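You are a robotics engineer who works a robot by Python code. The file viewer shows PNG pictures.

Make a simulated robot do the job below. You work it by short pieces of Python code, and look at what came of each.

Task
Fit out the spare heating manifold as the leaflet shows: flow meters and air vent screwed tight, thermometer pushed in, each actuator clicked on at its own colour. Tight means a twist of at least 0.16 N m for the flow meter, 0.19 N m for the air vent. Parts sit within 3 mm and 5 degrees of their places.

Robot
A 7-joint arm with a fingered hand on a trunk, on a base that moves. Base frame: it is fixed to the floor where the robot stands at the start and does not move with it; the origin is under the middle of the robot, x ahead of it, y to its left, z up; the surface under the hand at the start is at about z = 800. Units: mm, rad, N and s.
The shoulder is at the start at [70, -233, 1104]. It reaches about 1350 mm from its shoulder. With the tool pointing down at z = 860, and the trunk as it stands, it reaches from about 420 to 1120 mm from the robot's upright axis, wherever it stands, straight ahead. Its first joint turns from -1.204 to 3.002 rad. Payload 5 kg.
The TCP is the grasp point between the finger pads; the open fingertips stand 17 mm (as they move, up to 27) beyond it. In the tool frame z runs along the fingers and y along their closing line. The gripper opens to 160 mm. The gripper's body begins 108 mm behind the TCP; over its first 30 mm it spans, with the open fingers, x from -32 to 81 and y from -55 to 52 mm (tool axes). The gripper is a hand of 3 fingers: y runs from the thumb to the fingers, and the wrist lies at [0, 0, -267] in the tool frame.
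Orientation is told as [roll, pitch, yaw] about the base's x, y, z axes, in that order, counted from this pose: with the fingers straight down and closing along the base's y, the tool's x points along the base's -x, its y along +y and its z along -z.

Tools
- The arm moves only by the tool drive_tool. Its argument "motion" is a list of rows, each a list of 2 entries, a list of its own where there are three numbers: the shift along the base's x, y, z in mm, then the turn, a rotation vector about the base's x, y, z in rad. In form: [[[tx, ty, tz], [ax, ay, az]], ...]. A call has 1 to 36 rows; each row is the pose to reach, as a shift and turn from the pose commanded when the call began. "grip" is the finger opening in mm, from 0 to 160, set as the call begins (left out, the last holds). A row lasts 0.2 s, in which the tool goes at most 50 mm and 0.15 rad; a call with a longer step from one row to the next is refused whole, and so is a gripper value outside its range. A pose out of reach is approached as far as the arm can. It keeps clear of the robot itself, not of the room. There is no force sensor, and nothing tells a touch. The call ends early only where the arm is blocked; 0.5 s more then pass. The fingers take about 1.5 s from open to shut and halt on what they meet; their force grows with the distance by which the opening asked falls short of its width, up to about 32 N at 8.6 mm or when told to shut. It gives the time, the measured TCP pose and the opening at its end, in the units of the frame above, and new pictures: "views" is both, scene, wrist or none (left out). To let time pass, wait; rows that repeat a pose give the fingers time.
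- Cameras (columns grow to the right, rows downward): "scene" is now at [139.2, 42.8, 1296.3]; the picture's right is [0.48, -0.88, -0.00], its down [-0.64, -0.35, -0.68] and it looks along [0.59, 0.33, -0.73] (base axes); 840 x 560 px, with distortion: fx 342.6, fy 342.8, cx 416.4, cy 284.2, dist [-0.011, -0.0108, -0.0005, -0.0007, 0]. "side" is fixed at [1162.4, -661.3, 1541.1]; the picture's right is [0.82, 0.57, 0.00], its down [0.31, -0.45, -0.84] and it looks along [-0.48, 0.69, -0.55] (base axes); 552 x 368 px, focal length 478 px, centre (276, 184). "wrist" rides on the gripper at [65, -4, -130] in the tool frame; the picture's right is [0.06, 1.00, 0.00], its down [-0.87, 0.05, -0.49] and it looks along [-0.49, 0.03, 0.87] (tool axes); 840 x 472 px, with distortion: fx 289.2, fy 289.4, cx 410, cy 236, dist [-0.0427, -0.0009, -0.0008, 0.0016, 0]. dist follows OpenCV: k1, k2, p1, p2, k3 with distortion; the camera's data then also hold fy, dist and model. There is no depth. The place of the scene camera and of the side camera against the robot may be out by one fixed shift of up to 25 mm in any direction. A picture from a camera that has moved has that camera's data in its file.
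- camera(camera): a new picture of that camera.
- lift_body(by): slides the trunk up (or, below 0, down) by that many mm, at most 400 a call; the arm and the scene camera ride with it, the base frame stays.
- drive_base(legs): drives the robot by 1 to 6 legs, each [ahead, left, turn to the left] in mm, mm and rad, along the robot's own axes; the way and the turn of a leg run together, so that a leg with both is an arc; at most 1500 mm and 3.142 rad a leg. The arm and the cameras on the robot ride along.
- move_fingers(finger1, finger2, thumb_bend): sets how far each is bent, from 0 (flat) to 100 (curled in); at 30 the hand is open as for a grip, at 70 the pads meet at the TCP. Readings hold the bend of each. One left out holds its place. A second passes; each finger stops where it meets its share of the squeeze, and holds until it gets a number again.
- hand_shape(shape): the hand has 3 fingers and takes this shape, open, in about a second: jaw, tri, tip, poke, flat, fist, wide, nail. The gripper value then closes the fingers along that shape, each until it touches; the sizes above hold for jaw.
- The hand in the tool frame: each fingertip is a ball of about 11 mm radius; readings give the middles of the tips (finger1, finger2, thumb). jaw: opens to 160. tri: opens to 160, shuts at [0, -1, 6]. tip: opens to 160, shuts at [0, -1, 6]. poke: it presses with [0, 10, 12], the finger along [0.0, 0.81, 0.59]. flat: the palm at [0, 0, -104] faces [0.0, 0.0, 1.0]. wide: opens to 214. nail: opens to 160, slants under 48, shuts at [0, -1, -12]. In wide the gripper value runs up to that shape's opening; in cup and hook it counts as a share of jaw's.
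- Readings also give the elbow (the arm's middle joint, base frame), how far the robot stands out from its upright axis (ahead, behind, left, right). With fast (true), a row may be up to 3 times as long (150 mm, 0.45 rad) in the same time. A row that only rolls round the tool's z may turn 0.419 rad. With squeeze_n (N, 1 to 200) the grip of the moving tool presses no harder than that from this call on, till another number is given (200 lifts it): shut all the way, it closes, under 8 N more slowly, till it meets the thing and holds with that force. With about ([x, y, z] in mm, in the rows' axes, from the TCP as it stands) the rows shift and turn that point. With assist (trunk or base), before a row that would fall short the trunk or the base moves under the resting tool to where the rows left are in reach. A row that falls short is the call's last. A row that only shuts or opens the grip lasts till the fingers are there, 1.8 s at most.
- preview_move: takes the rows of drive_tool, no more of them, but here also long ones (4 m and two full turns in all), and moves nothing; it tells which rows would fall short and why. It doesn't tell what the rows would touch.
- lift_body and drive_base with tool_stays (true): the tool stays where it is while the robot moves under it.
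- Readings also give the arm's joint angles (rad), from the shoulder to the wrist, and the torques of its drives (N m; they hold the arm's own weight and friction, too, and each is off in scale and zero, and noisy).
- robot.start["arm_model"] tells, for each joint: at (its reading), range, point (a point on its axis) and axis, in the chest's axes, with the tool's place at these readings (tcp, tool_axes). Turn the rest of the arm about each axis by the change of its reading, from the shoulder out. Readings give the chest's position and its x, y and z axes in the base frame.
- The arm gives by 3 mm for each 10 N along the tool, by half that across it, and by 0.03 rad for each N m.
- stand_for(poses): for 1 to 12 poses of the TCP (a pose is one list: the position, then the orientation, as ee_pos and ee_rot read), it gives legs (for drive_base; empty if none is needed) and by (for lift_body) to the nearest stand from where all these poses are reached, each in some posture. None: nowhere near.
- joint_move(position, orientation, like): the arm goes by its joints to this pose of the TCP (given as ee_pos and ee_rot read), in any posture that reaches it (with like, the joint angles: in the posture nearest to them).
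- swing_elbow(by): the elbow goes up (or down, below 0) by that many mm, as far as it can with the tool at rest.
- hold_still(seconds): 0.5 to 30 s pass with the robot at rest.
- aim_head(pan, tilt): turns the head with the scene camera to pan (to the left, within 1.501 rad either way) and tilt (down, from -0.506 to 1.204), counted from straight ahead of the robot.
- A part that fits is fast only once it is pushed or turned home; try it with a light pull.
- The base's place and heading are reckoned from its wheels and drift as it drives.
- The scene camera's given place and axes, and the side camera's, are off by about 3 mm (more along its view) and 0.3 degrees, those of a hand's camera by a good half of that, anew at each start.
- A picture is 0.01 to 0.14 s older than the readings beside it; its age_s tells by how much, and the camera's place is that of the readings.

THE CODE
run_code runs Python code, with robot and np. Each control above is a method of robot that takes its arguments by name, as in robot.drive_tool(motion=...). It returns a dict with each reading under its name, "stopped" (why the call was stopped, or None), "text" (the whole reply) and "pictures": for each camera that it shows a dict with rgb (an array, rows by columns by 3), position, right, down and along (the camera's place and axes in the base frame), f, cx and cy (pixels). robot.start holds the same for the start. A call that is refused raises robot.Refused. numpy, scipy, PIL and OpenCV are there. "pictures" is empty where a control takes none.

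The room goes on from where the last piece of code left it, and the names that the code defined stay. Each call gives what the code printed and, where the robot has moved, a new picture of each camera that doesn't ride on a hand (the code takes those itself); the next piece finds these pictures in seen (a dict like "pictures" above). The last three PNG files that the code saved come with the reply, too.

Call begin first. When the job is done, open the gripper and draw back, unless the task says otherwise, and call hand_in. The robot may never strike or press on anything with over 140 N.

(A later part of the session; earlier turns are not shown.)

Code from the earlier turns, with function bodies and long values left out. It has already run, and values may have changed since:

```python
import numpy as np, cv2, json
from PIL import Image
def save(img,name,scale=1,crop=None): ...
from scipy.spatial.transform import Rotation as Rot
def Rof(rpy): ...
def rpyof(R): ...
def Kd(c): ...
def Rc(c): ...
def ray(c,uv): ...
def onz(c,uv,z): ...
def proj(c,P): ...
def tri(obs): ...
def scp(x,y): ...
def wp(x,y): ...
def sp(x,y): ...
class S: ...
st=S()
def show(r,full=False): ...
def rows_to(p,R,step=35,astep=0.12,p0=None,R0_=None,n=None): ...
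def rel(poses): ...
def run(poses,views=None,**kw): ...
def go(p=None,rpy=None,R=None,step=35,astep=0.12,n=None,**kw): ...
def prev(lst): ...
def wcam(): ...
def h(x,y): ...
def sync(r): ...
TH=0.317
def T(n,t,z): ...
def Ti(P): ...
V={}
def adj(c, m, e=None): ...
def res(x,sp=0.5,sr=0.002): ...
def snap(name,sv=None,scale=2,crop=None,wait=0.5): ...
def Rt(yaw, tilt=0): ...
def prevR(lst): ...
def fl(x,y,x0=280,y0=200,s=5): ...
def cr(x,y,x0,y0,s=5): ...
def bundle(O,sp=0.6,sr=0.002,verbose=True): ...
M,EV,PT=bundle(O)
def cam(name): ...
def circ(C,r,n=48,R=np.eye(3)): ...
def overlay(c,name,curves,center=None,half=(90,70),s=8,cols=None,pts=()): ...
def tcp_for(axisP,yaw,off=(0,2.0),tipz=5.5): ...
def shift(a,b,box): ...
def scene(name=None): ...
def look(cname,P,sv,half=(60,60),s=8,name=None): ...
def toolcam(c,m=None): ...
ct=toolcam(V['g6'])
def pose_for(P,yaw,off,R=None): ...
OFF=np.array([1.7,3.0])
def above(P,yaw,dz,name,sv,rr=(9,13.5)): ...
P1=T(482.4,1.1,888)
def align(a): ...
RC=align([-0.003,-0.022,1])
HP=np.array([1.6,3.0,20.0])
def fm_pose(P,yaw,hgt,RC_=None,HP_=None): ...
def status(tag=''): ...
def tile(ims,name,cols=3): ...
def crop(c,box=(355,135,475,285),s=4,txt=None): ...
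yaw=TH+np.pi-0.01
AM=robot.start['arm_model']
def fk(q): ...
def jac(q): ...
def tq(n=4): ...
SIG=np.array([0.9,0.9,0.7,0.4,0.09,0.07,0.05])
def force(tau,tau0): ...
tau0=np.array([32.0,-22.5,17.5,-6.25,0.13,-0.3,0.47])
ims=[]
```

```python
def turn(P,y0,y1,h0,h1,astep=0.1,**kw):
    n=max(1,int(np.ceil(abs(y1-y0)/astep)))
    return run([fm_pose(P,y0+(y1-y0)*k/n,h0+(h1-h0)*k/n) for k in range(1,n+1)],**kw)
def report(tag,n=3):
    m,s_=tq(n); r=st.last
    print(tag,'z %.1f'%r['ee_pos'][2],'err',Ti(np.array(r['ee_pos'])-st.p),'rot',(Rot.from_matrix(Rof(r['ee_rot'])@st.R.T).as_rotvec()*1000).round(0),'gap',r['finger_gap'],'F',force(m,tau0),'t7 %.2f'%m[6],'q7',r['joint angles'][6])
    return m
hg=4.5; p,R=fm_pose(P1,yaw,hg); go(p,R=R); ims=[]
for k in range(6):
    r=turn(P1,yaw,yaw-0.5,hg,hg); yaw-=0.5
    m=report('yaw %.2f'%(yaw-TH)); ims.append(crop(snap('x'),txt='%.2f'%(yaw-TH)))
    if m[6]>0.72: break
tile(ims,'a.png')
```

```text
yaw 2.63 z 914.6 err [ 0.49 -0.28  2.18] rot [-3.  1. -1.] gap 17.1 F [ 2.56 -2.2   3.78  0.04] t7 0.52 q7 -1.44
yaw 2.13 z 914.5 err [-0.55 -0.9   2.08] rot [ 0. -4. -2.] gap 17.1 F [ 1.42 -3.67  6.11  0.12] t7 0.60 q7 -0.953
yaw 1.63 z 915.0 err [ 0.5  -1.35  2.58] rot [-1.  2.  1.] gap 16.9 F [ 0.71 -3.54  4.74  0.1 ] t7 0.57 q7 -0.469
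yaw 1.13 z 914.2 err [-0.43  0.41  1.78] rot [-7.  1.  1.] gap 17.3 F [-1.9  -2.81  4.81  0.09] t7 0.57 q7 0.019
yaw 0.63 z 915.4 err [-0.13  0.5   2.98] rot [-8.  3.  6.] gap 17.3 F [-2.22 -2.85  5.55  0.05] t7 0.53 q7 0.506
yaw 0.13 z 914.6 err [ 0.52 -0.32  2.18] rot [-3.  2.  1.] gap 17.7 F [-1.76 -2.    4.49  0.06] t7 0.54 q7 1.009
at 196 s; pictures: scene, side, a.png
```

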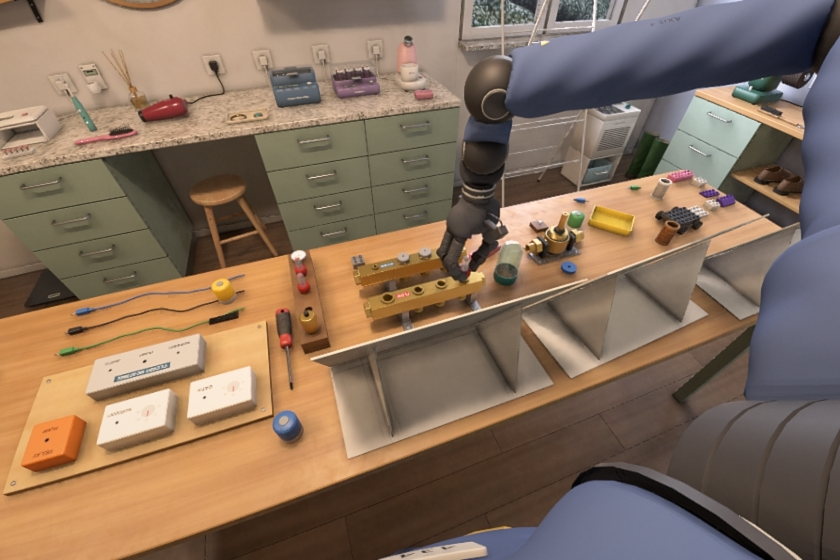

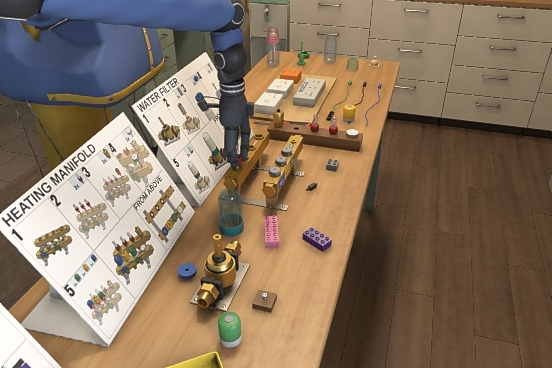

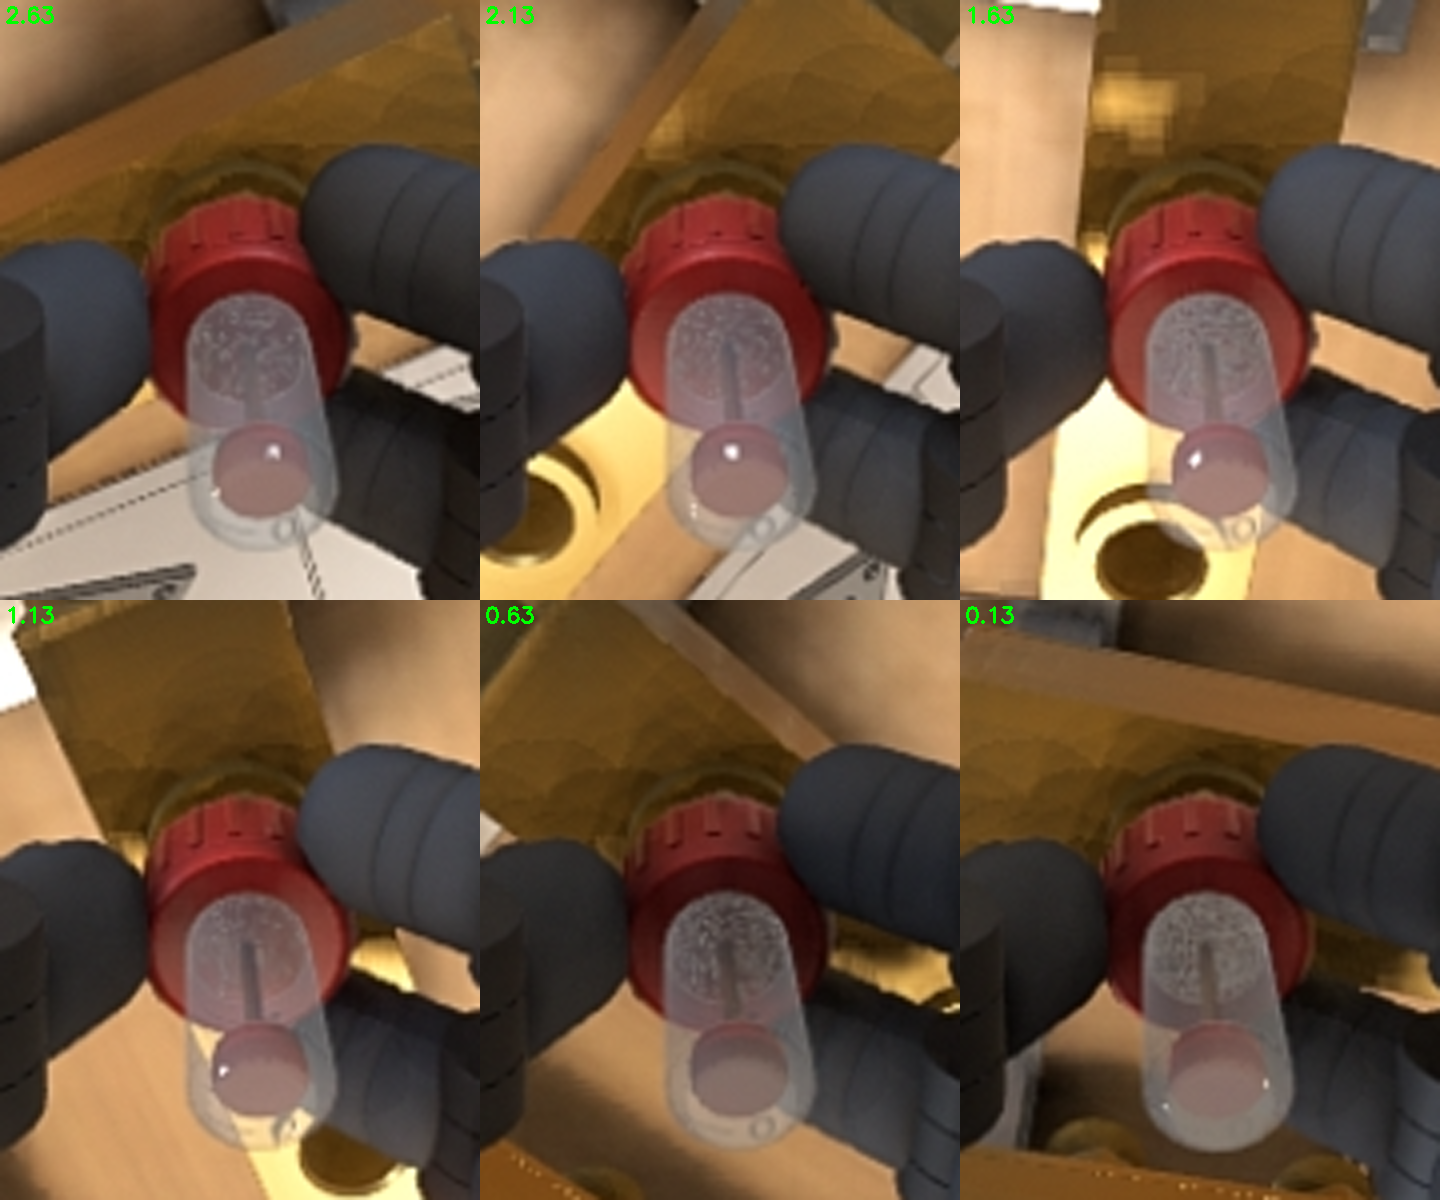

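```python
P1=T(482.4,0.7,888); ims=[]
for k in range(3):
    r=turn(P1,yaw,yaw-0.55,hg,hg-0.2); yaw-=0.55; hg-=0.2
    m=report('yaw %.2f'%(yaw-TH)); ims.append(crop(snap('x'),txt='%.2f'%(yaw-TH)))
    if m[6]>0.72: break
for hh in (6,7.5,9):
    p,R=fm_pose(P1,yaw,hh); go(p,R=R); report('pull %.1f'%hh); ims.append(crop(snap('x'),txt='h %.1f'%hh))
tile(ims,'a.png')
```

```text
yaw -0.42 z 914.1 err [-1.71  0.72  1.88] rot [-2.  7.  1.] gap 17.7 F [-2.19  2.38  5.84  0.04] t7 0.52 q7 1.557
yaw -0.97 z 914.0 err [-0.21  0.91  1.98] rot [ 2.  4. -1.] gap 17.4 F [-0.75  1.17  6.22  0.07] t7 0.56 q7 2.119
yaw -1.52 z 913.9 err [0.67 0.89 2.08] rot [5. 3. 1.] gap 17.4 F [-1.02  2.5   5.67  0.08] t7 0.56 q7 2.677
pull 6.0 z 914.2 err [0.58 0.92 0.28] rot [5. 5. 1.] gap 17.7 F [-0.33  2.28  1.51  0.07] t7 0.56 q7 2.679
pull 7.5 z 914.9 err [-0.59  0.88 -0.52] rot [5. 5. 1.] gap 16.8 F [ 0.14  1.89 -2.77  0.1 ] t7 0.58 q7 2.679
pull 9.0 z 915.4 err [-0.59  0.88 -1.52] rot [3. 4. 1.] gap 16.9 F [ 0.16  2.53 -6.98  0.06] t7 0.54 q7 2.681
at 215 s; pictures: scene, side, a.png
```

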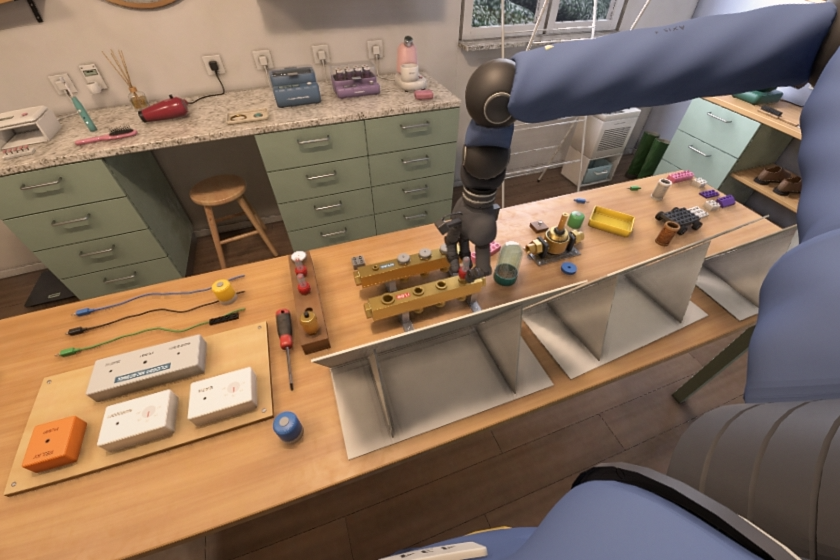

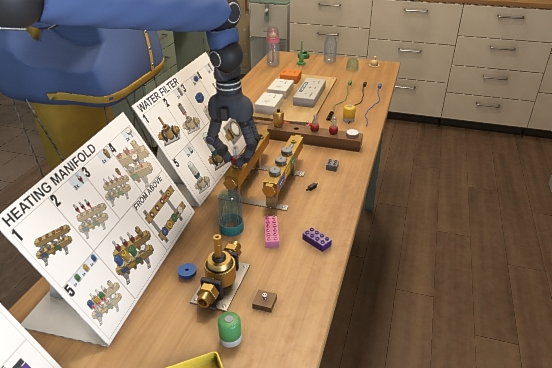

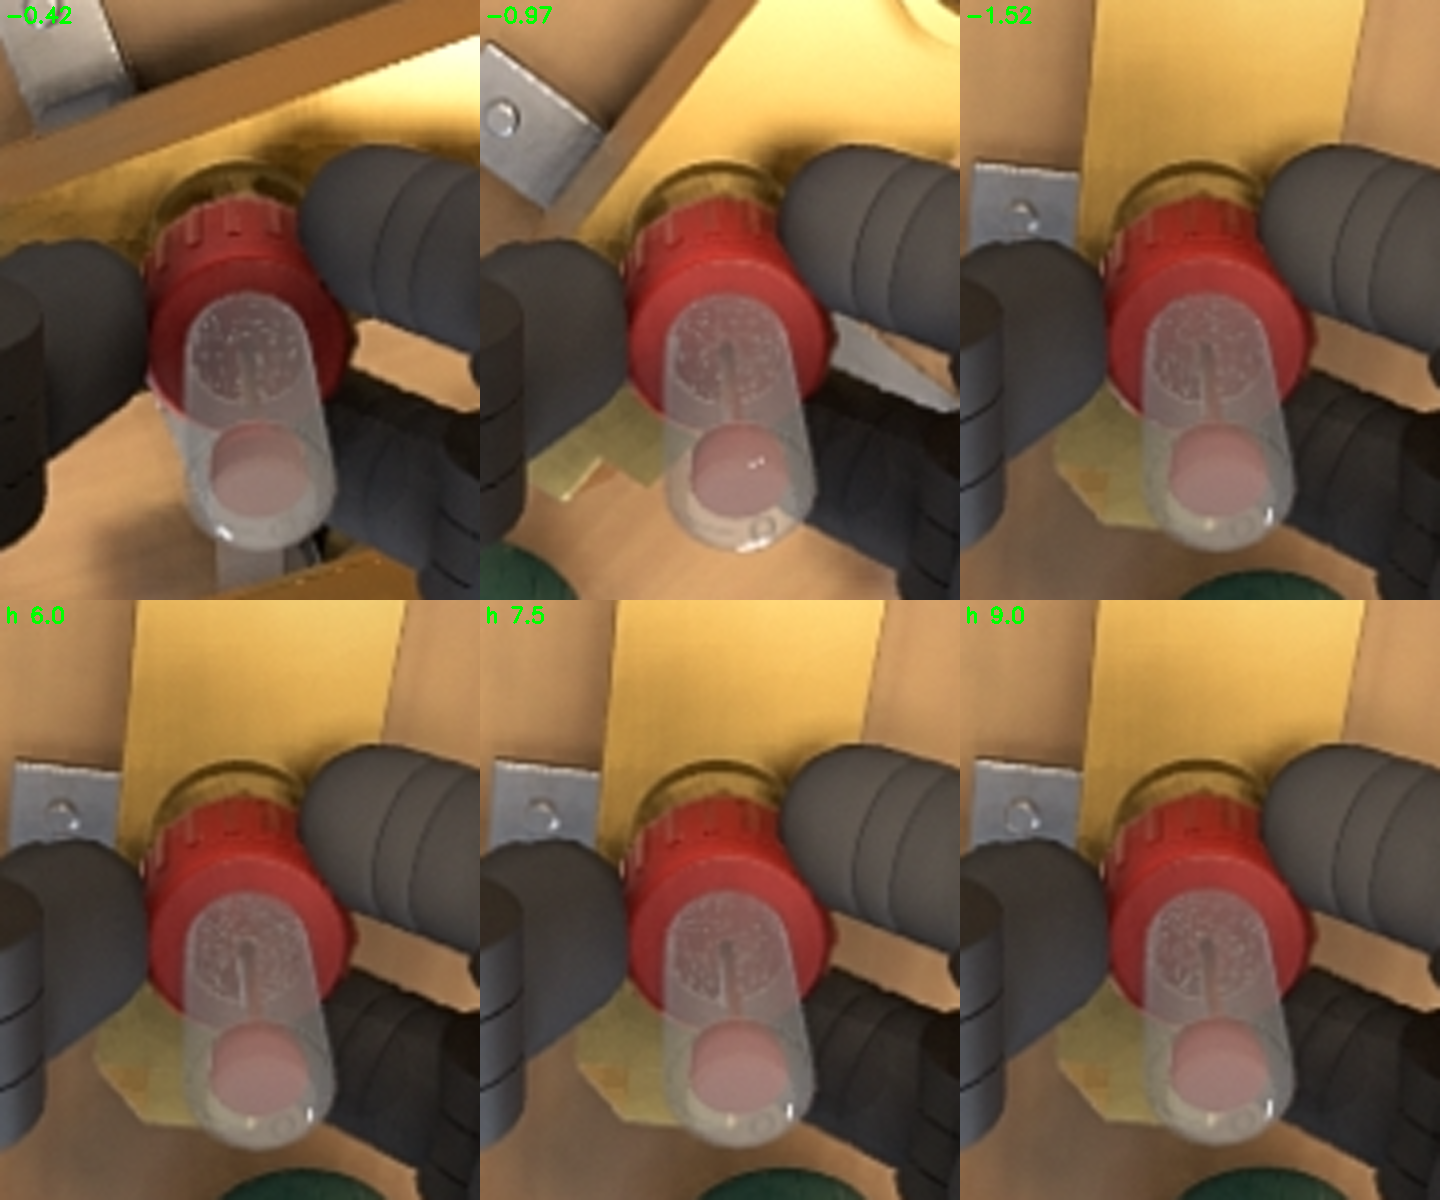

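```python
def regrip(P,y_from,y_to,hg,sq=15,opening=40):
    go(grip=opening)
    turn(P,y_from,y_to,hg,hg,astep=0.14)
    r=go(grip=0,squeeze_n=sq); return r
hg=6.5; p,R=fm_pose(P1,yaw,hg); go(p,R=R); go(grip=40)
RC=np.eye(3); HP=np.array([1.4,3.4,20.]); hg=6.3
turn(P1,yaw,TH+3.6,hg,hg,astep=0.14); yaw=TH+3.6
tb=report('open',5); ims=[crop(snap('x'),txt='open')]
go(grip=0,squeeze_n=15); report('closed'); ims.append(crop(snap('x'),txt='closed'))
tot=4.65
for k in range(10):
    r=turn(P1,yaw,yaw-0.5,hg,hg-0.1); yaw-=0.5; hg-=0.1; tot+=0.5
    m=report('tot %.2f h %.1f'%(tot,hg)); ims.append(crop(snap('x'),txt='%.2f'%tot))
    hg+=np.clip((force(m,tau0)[2]-1.5)/6,-0.5,0.5)
    if m[6]>0.68: break
tile(ims,'a.png',4)
```

```text
open z 914.2 err [-0.98  0.76 -0.1 ] rot [ 5.  3. -3.] gap 39.3 F [ 0.1  -0.36  1.18  0.06] t7 0.55 q7 -2.417
closed z 913.9 err [-1.01  0.66 -0.4 ] rot [ 4.  2. -3.] gap 15.4 F [-0.12 -1.14 -0.19  0.11] t7 0.59 q7 -2.417
tot 5.15 h 6.2 z 914.2 err [-0.24  0.15  0.  ] rot [2. 1. 1.] gap 15.4 F [-0.89 -0.72 -1.1   0.07] t7 0.55 q7 -1.922
tot 5.65 h 5.7 z 915.8 err [-0.85  0.42  2.13] rot [-0.  4.  5.] gap 15.4 F [-0.5  -1.03 -0.87  0.01] t7 0.50 q7 -1.426
tot 6.15 h 5.2 z 913.7 err [-0.31  0.83  0.53] rot [-4.  3.  3.] gap 15.4 F [-0.31 -1.24 -1.93  0.07] t7 0.56 q7 -0.93
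tot 6.65 h 4.6 z 913.9 err [-0.04  1.37  1.33] rot [-3.  1. -1.] gap 15.5 F [ 0.41  2.43 -1.5   0.06] t7 0.54 q7 -0.433
tot 7.15 h 4.0 z 915.0 err [-0.34  0.32  3.03] rot [1. 1. 3.] gap 15.4 F [-0.53  2.3   1.63  0.05] t7 0.53 q7 0.056
tot 7.65 h 3.9 z 912.8 err [0.7  0.53 0.91] rot [1. 6. 3.] gap 15.4 F [0.25 2.83 2.1  0.18] t7 0.67 q7 0.548
tot 8.15 h 3.9 z 913.4 err [-0.45  0.57  1.51] rot [ 1.  0. -2.] gap 16.3 F [ 2.79  1.85 -0.24  0.01] t7 0.49 q7 1.054
tot 8.65 h 3.5 z 912.8 err [-0.41 -0.43  1.3 ] rot [1. 2. 2.] gap 16.3 F [-0.96  0.62  1.08  0.03] t7 0.51 q7 1.55
tot 9.15 h 3.3 z 914.9 err [0.58 0.62 3.57] rot [1. 0. 3.] gap 16.4 F [-0.99 -0.76  2.17  0.08] t7 0.56 q7 2.051
tot 9.65 h 3.3 z 912.7 err [-0.35 -0.42  1.36] rot [ 3.  1. -0.] gap 16.4 F [-1.54 -1.42  3.02  0.05] t7 0.54 q7 2.553
at 266 s; pictures: scene, side, a.png
```

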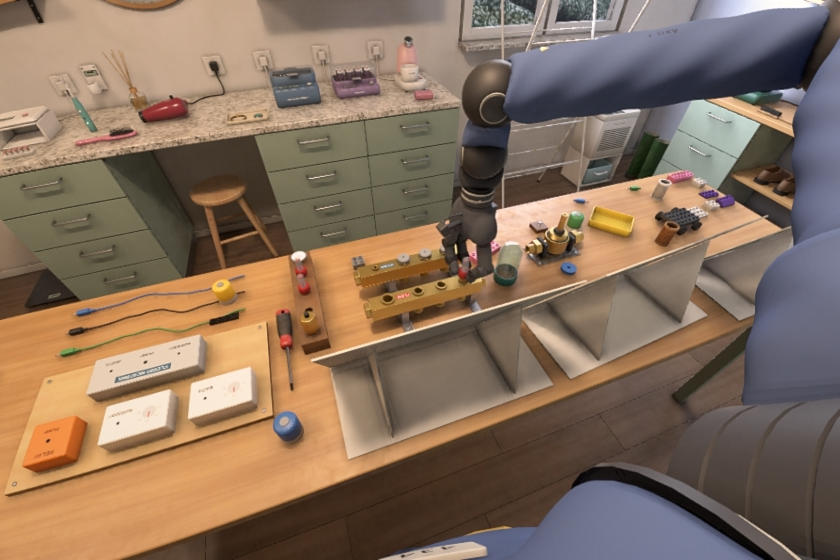

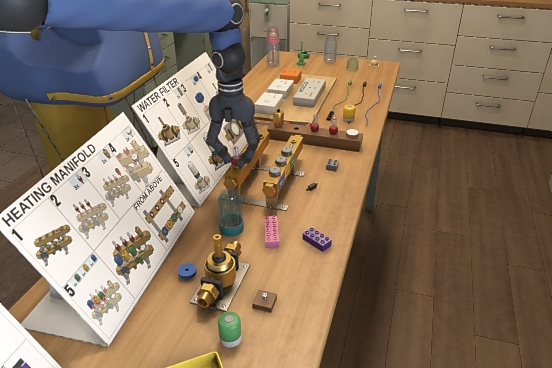

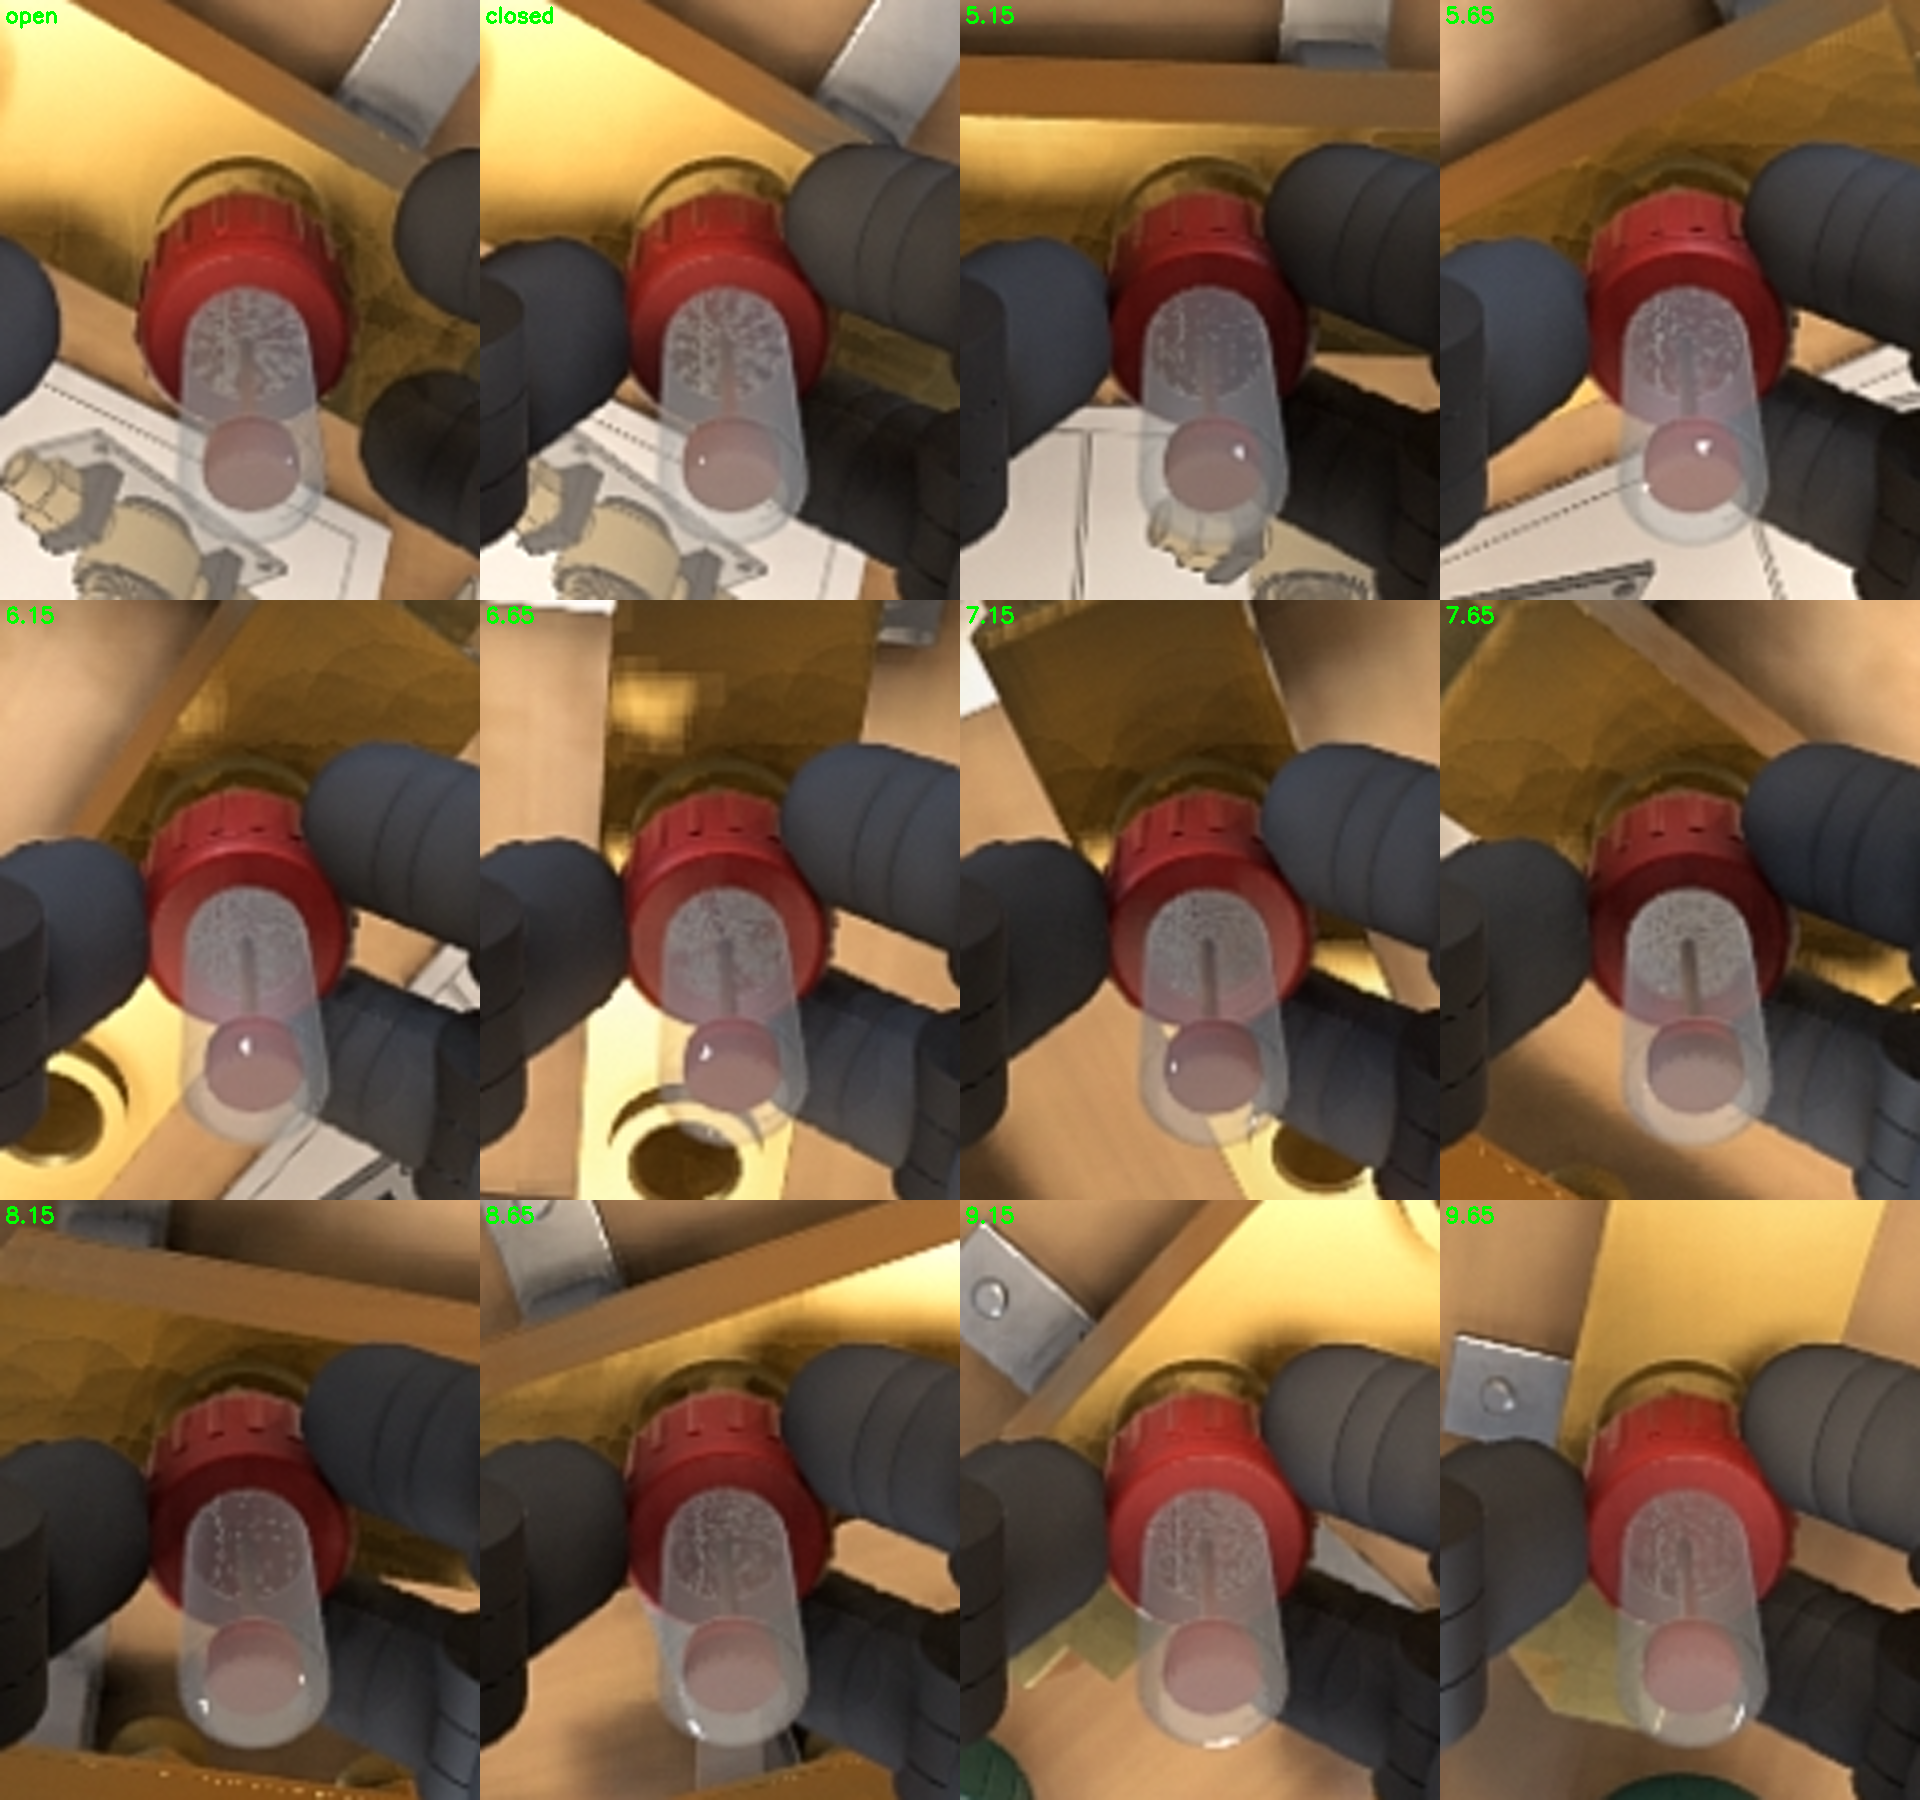

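```python
T7=0.54
def stroke(P,ya,yb,step=0.5,thr=0.10,sq=15,opening=38,pitch=1.5,ftar=1.0,pics=True):
    global yaw,hg,tot,ims
    if ya is not None:
        go(grip=opening); hg+=0.0
        turn(P,yaw,ya,hg,hg,astep=0.14); yaw=ya
        go(grip=0,squeeze_n=sq)
        if pics: ims.append(crop(snap('x'),txt='grip %.2f'%tot))
    n=int(np.ceil((yaw-yb)/step-1e-6)); d=(yaw-yb)/n
    for k in range(n):
        dh=pitch*d/2/np.pi
        r=turn(P,yaw,yaw-d,hg,hg-dh); yaw-=d; hg-=dh; tot+=d
        m=report('tot %.2f h %.1f'%(tot,hg))
        hg+=np.clip((force(m,tau0)[2]-ftar)/8,-0.4,0.4)
        hit=False
        if m[6]>T7+thr:
            m2,_=tq(6); print('    again t7 %.3f'%m2[6]); hit=m2[6]>T7+thr
        if pics and (hit or k==n-1 or k==0): ims.append(crop(snap('x'),txt='%.2f'%tot))
        if hit or r['stopped']: return True
    return False
ims=[]; hg=4.3
p,R=fm_pose(P1,yaw,hg); go(p,R=R)
hit=stroke(P1,TH+3.6,TH-1.4,step=0.36)
tile(ims,'a.png',4); print(hit)
```

```text
tot 10.01 h 4.2 z 913.5 err [0.17 1.76 1.29] rot [ 3. -2.  4.] gap 15.7 F [-1.01  0.65 -0.41  0.01] t7 0.49 q7 -2.065
tot 10.36 h 4.0 z 912.8 err [0.96 0.48 0.85] rot [2. 4. 6.] gap 16.2 F [ 0.59  1.85 -0.02  0.04] t7 0.52 q7 -1.717
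tot 10.72 h 3.7 z 913.4 err [0.13 0.38 1.66] rot [ 4. -2. -2.] gap 16.4 F [-0.14 -0.32 -0.45  0.04] t7 0.52 q7 -1.358
tot 11.08 h 3.5 z 912.9 err [0.86 0.36 1.43] rot [3. 0. 4.] gap 16.9 F [3.05 0.46 1.75 0.04] t7 0.52 q7 -1.004
tot 11.44 h 3.5 z 913.4 err [ 0.9  -0.54  1.92] rot [ 1. -0. -1.] gap 16.8 F [0.79 1.83 2.45 0.02] t7 0.50 q7 -0.649
tot 11.79 h 3.6 z 912.4 err [ 0.74 -0.03  0.82] rot [4. 1. 1.] gap 16.8 F [-0.9  -2.28  1.44  0.05] t7 0.53 q7 -0.3
tot 12.15 h 3.5 z 912.6 err [ 0.39 -0.34  1.05] rot [ 1.  1. -2.] gap 16.8 F [ 2.27 -2.51  2.02  0.07] t7 0.55 q7 0.059
tot 12.51 h 3.6 z 912.2 err [-0.37 -0.19  0.61] rot [4. 3. 6.] gap 16.8 F [ 2.44 -3.46  1.64  0.09] t7 0.57 q7 0.405
tot 12.86 h 3.6 z 912.5 err [-0.29  1.73  0.91] rot [ 0.  1. -2.] gap 16.8 F [-1.53 -3.33  2.78  0.18] t7 0.66 q7 0.768
    again t7 0.577
tot 13.22 h 3.7 z 912.8 err [-0.87 -0.04  1.08] rot [3. 1. 0.] gap 16.8 F [-0.64 -2.42 -0.72  0.04] t7 0.52 q7 1.119
tot 13.58 h 3.4 z 912.7 err [-1.28  0.29  1.28] rot [0. 4. 2.] gap 16.8 F [-2.9  -2.05  0.28  0.04] t7 0.53 q7 1.475
tot 13.94 h 3.2 z 911.7 err [0.18 0.3  0.45] rot [ 1.  3. -1.] gap 16.8 F [-3.16 -1.72  0.68  0.04] t7 0.51 q7 1.836
tot 14.29 h 3.1 z 912.0 err [-0.41  1.12  0.88] rot [ 0.  5. -1.] gap 16.8 F [-2.69 -1.31  1.68  0.02] t7 0.50 q7 2.203
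tot 14.65 h 3.1 z 911.9 err [-0.45  1.19  0.78] rot [ 4.  5. -2.] gap 16.8 F [-3.27 -1.67  1.06  0.05] t7 0.53 q7 2.557
False
at 319 s; pictures: scene, side, a.png
```

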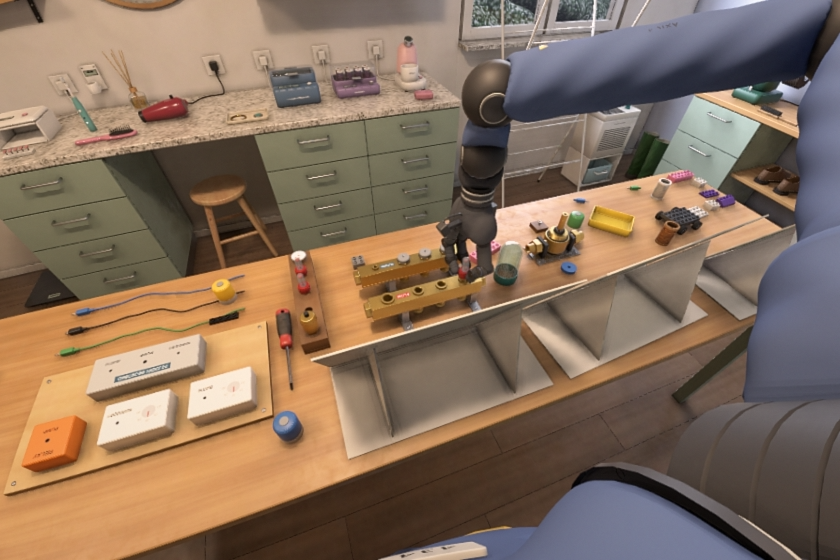

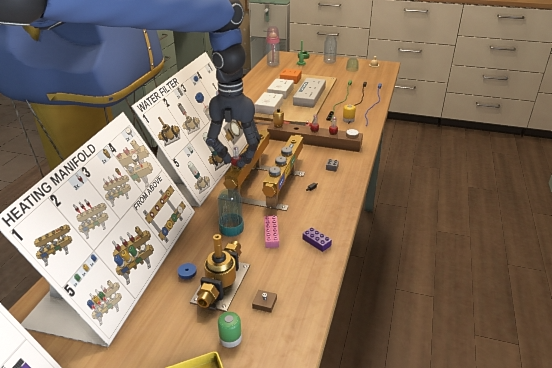

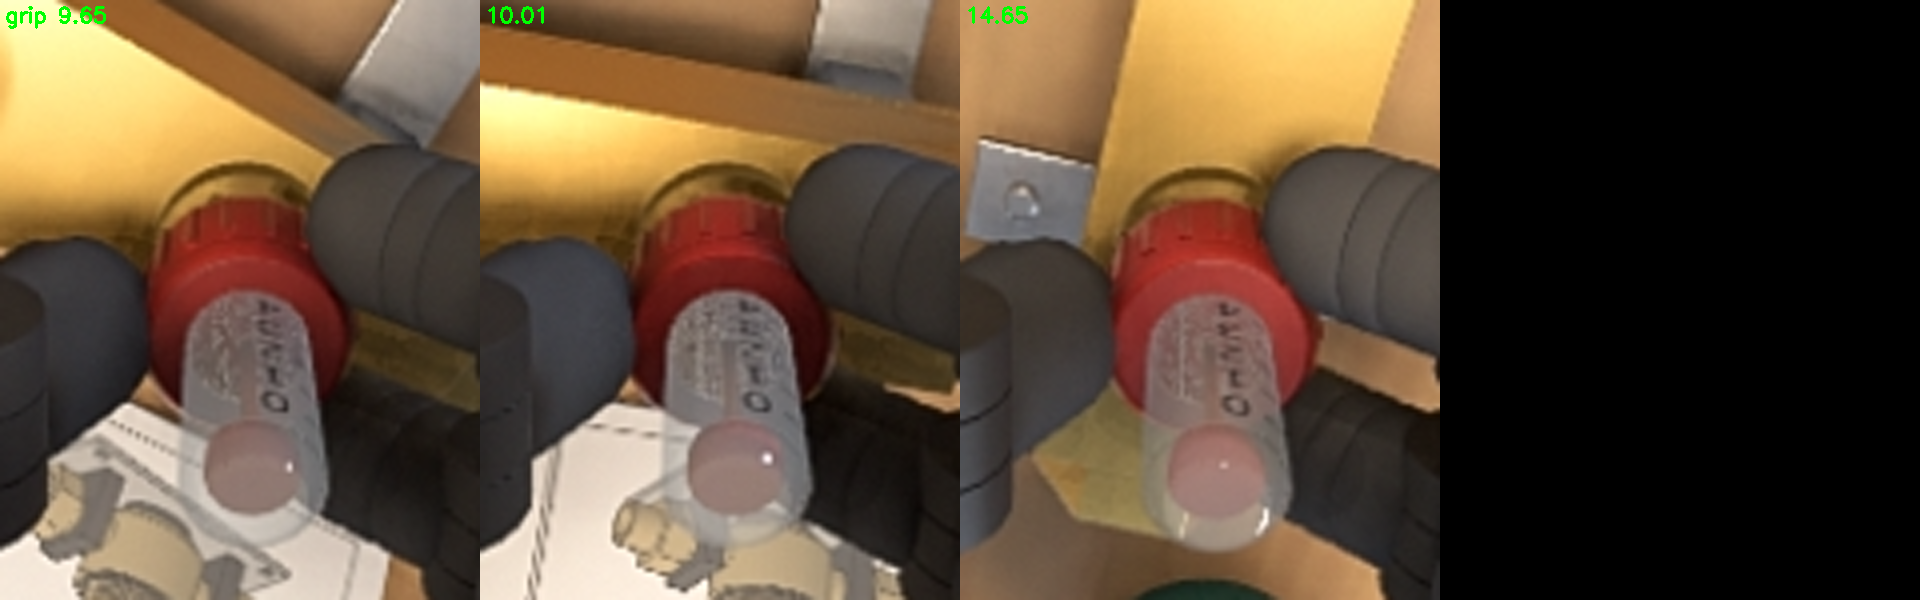

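```python
ims=[]
for i in range(2):
    hit=stroke(P1,TH+3.6,TH-1.4,step=0.36)
    if hit: break
tile(ims,'a.png',4); print(hit)
```

```text
tot 15.01 h 3.0 z 909.4 err [ 0.87  0.69 -1.64] rot [ 4. -1.  1.] gap 16.4 F [-1.26 -1.18 -1.19 -0.  ] t7 0.48 q7 -2.066
tot 15.36 h 2.7 z 911.2 err [-1.   -0.04  0.52] rot [ 5.  3. -2.] gap 16.5 F [-0.5  -1.32 -0.48  0.05] t7 0.53 q7 -1.71
tot 15.72 h 2.4 z 909.8 err [ 0.57  1.08 -0.61] rot [ 1. -0.  1.] gap 16.4 F [-0.43 -1.18  0.66  0.04] t7 0.52 q7 -1.354
tot 16.08 h 2.3 z 910.8 err [-0.6  -0.21  0.51] rot [ 1. -4.  2.] gap 16.0 F [-0.79  1.03  0.1   0.03] t7 0.51 q7 -1.004
tot 16.44 h 2.1 z 910.9 err [0.13 0.35 0.81] rot [-1.  1.  2.] gap 16.1 F [-1.02 -1.09 -1.54  0.05] t7 0.53 q7 -0.649
tot 16.79 h 1.7 z 909.8 err [0.48 1.11 0.11] rot [-2.  1.  6.] gap 16.5 F [-0.82 -0.29  1.29  0.13] t7 0.61 q7 -0.3
tot 17.15 h 1.6 z 910.5 err [ 0.14 -0.15  0.86] rot [0. 2. 4.] gap 16.2 F [-1.02 -1.95 -1.06  0.03] t7 0.52 q7 0.052
tot 17.51 h 1.3 z 909.6 err [-0.21 -0.98  0.31] rot [3. 5. 3.] gap 15.8 F [ 0.15  1.87 -1.36  0.05] t7 0.53 q7 0.407
tot 17.86 h 0.9 z 909.3 err [1.08 1.07 0.39] rot [0. 4. 1.] gap 16.0 F [-1.75 -1.34  0.95  0.07] t7 0.55 q7 0.763
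tot 18.22 h 0.8 z 910.3 err [ 0.84 -0.29  1.48] rot [2. 2. 2.] gap 16.5 F [-0.71 -1.56  1.83  0.06] t7 0.55 q7 1.117
tot 18.58 h 0.8 z 909.7 err [1.47 0.65 0.86] rot [-2. -1.  3.] gap 16.4 F [-2.   -0.85  2.28  0.08] t7 0.56 q7 1.477
tot 18.94 h 0.9 z 910.5 err [0.93 1.31 1.59] rot [2. 5. 2.] gap 16.0 F [-0.73 -1.66  2.13  0.05] t7 0.54 q7 1.833
tot 19.29 h 1.0 z 909.1 err [0.92 0.68 0.13] rot [-1.  1.  1.] gap 16.3 F [-0.83 -2.15  0.71  0.08] t7 0.57 q7 2.197
tot 19.65 h 0.8 z 909.1 err [0.98 0.09 0.25] rot [1. 3. 3.] gap 16.5 F [-1.85 -1.44  0.81  0.06] t7 0.54 q7 2.553
tot 20.01 h 0.7 z 908.9 err [0.27 1.41 0.16] rot [6. 2. 4.] gap 17.4 F [-1.98 -1.08  0.29 -0.01] t7 0.48 q7 -2.066
tot 20.36 h 0.6 z 907.7 err [ 0.2   0.41 -0.87] rot [-5.  5.  5.] gap 17.7 F [-0.71 -1.14 -0.66  0.05] t7 0.53 q7 -1.712
tot 20.72 h 0.3 z 909.1 err [1.07 1.33 0.83] rot [-1.  3.  0.] gap 17.2 F [-2.09 -0.94 -1.6   0.01] t7 0.48 q7 -1.354
tot 21.08 h -0.1 z 908.4 err [0.54 0.68 0.54] rot [-2.  3. -0.] gap 17.4 F [-2.45 -2.34  0.1   0.06] t7 0.54 q7 -0.998
tot 21.44 h -0.3 z 907.8 err [ 0.67 -0.57  0.13] rot [-3.  1. -0.] gap 17.6 F [-0.75 -1.48  2.32  0.02] t7 0.50 q7 -0.646
tot 21.79 h -0.3 z 908.7 err [0.2  0.26 0.95] rot [0. 0. 3.] gap 17.1 F [-0.67 -1.65  1.6   0.07] t7 0.56 q7 -0.298
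tot 22.15 h -0.3 z 908.0 err [0.04 1.14 0.26] rot [0. 3. 2.] gap 16.2 F [-1.6  -3.36  1.85  0.08] t7 0.57 q7 0.054
tot 22.51 h -0.2 z 907.5 err [ 0.89  0.45 -0.26] rot [ 2. -1.  0.] gap 16.3 F [-1.75 -1.71 -0.78  0.03] t7 0.51 q7 0.412
tot 22.86 h -0.5 z 908.1 err [0.7  0.25 0.65] rot [-1.  6.  6.] gap 16.3 F [-1.35 -0.68  1.72  0.03] t7 0.51 q7 0.759
tot 23.22 h -0.5 z 909.1 err [-0.81  0.78  1.64] rot [3. 7. 3.] gap 16.3 F [-2.79 -1.5   0.5   0.07] t7 0.55 q7 1.115
tot 23.58 h -0.7 z 908.4 err [0.27 0.52 1.09] rot [4. 4. 4.] gap 16.2 F [-1.76 -1.86 -1.    0.06] t7 0.54 q7 1.475
tot 23.94 h -1.0 z 908.0 err [0.04 1.5  1.03] rot [-1.  4.  6.] gap 16.2 F [-1.48 -0.86  1.56  0.05] t7 0.53 q7 1.831
tot 24.29 h -1.0 z 907.1 err [-0.53  0.74  0.14] rot [5. 6. 4.] gap 17.7 F [-1.76 -1.31  2.34  0.09] t7 0.58 q7 2.187
tot 24.65 h -1.0 z 907.9 err [ 0.66 -0.23  0.86] rot [6. 2. 6.] gap 17.7 F [-1.88 -1.14 -1.81  0.05] t7 0.53 q7 2.546
False
at 420 s; pictures: scene, side, a.png
```

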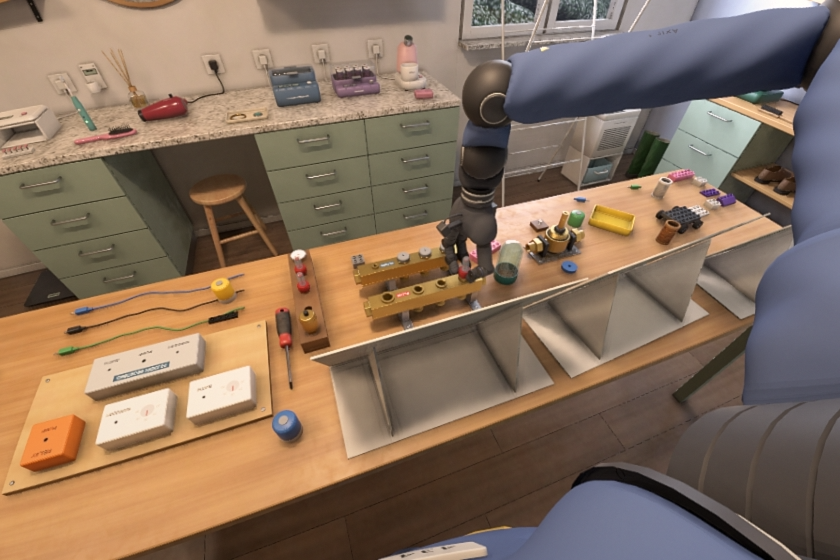

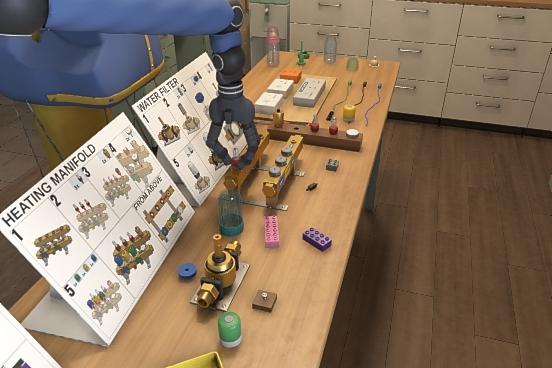

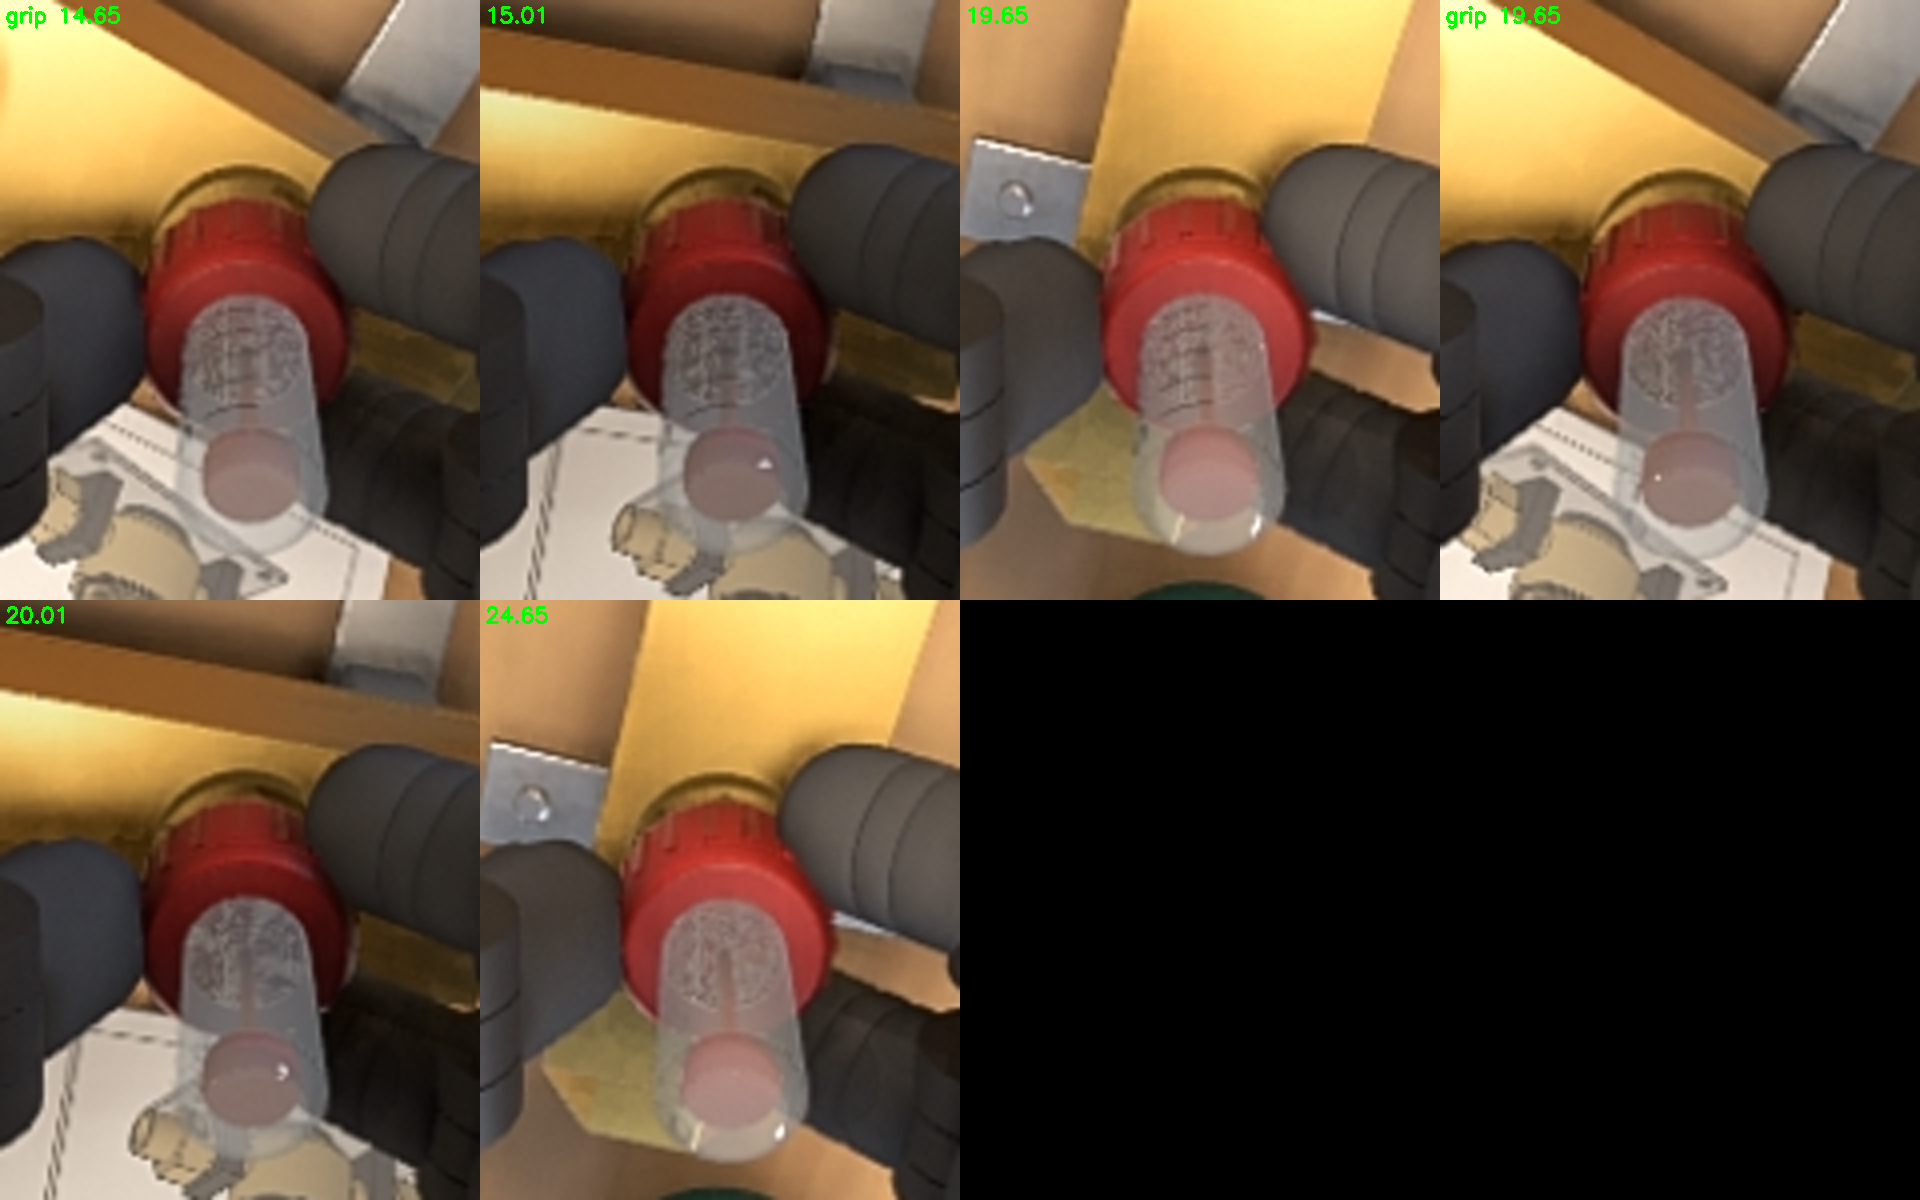

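```python
def stroke(P,ya,yb,step=0.5,thr=0.10,sq=15,opening=38,pitch=1.0,h_new=None,pics=True,quiet=True,nrep=3):
    global yaw,hg,tot,ims
    if ya is not None:
        go(grip=opening)
        h1=hg if h_new is None else h_new
        turn(P,yaw,ya,hg,h1,astep=0.14); yaw=ya; hg=h1
        go(grip=0,squeeze_n=sq)
        if pics: ims.append(crop(snap('x'),txt='grip %.2f'%tot))
    n=int(np.ceil((yaw-yb)/step-1e-6)); d=(yaw-yb)/n; log=[]
    for k in range(n):
        dh=pitch*d/2/np.pi
        r=turn(P,yaw,yaw-d,hg,hg-dh); yaw-=d; hg-=dh; tot+=d
        m,_=tq(nrep); F=force(m,tau0); log.append('%.2f:%.2f/%.0f'%(tot,m[6],F[2]))
        hit=False
        if m[6]>T7+thr:
            m2,_=tq(6); log.append('(again %.3f)'%m2[6]); hit=m2[6]>T7+thr
        if np.abs(F[:3]).max()>14: print('large force',F); hit=True
        if pics and (hit or k==n-1): ims.append(crop(snap('x'),txt='%.2f'%tot))
        if hit or r['stopped']: print(' '.join(log),'F',F,'h %.1f'%hg); return True
    print(' '.join(log),'F',F,'h %.1f'%hg,'z',st.last['ee_pos'][2],'gap',st.last['finger_gap'])
    return False
ims=[]
for i in range(3):
    hit=stroke(P1,TH+3.6,TH-1.4,step=0.36,h_new=6.3-(tot-4.65)/2/np.pi)
    if hit: break
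tile(ims,'a.png',4); print(hit)
```

```text
25.01:0.58/-2 25.36:0.75/-2 (again 0.833) F [-1.08 -0.87 -2.    0.28] h 3.0
True
at 440 s; pictures: scene, side, a.png
```

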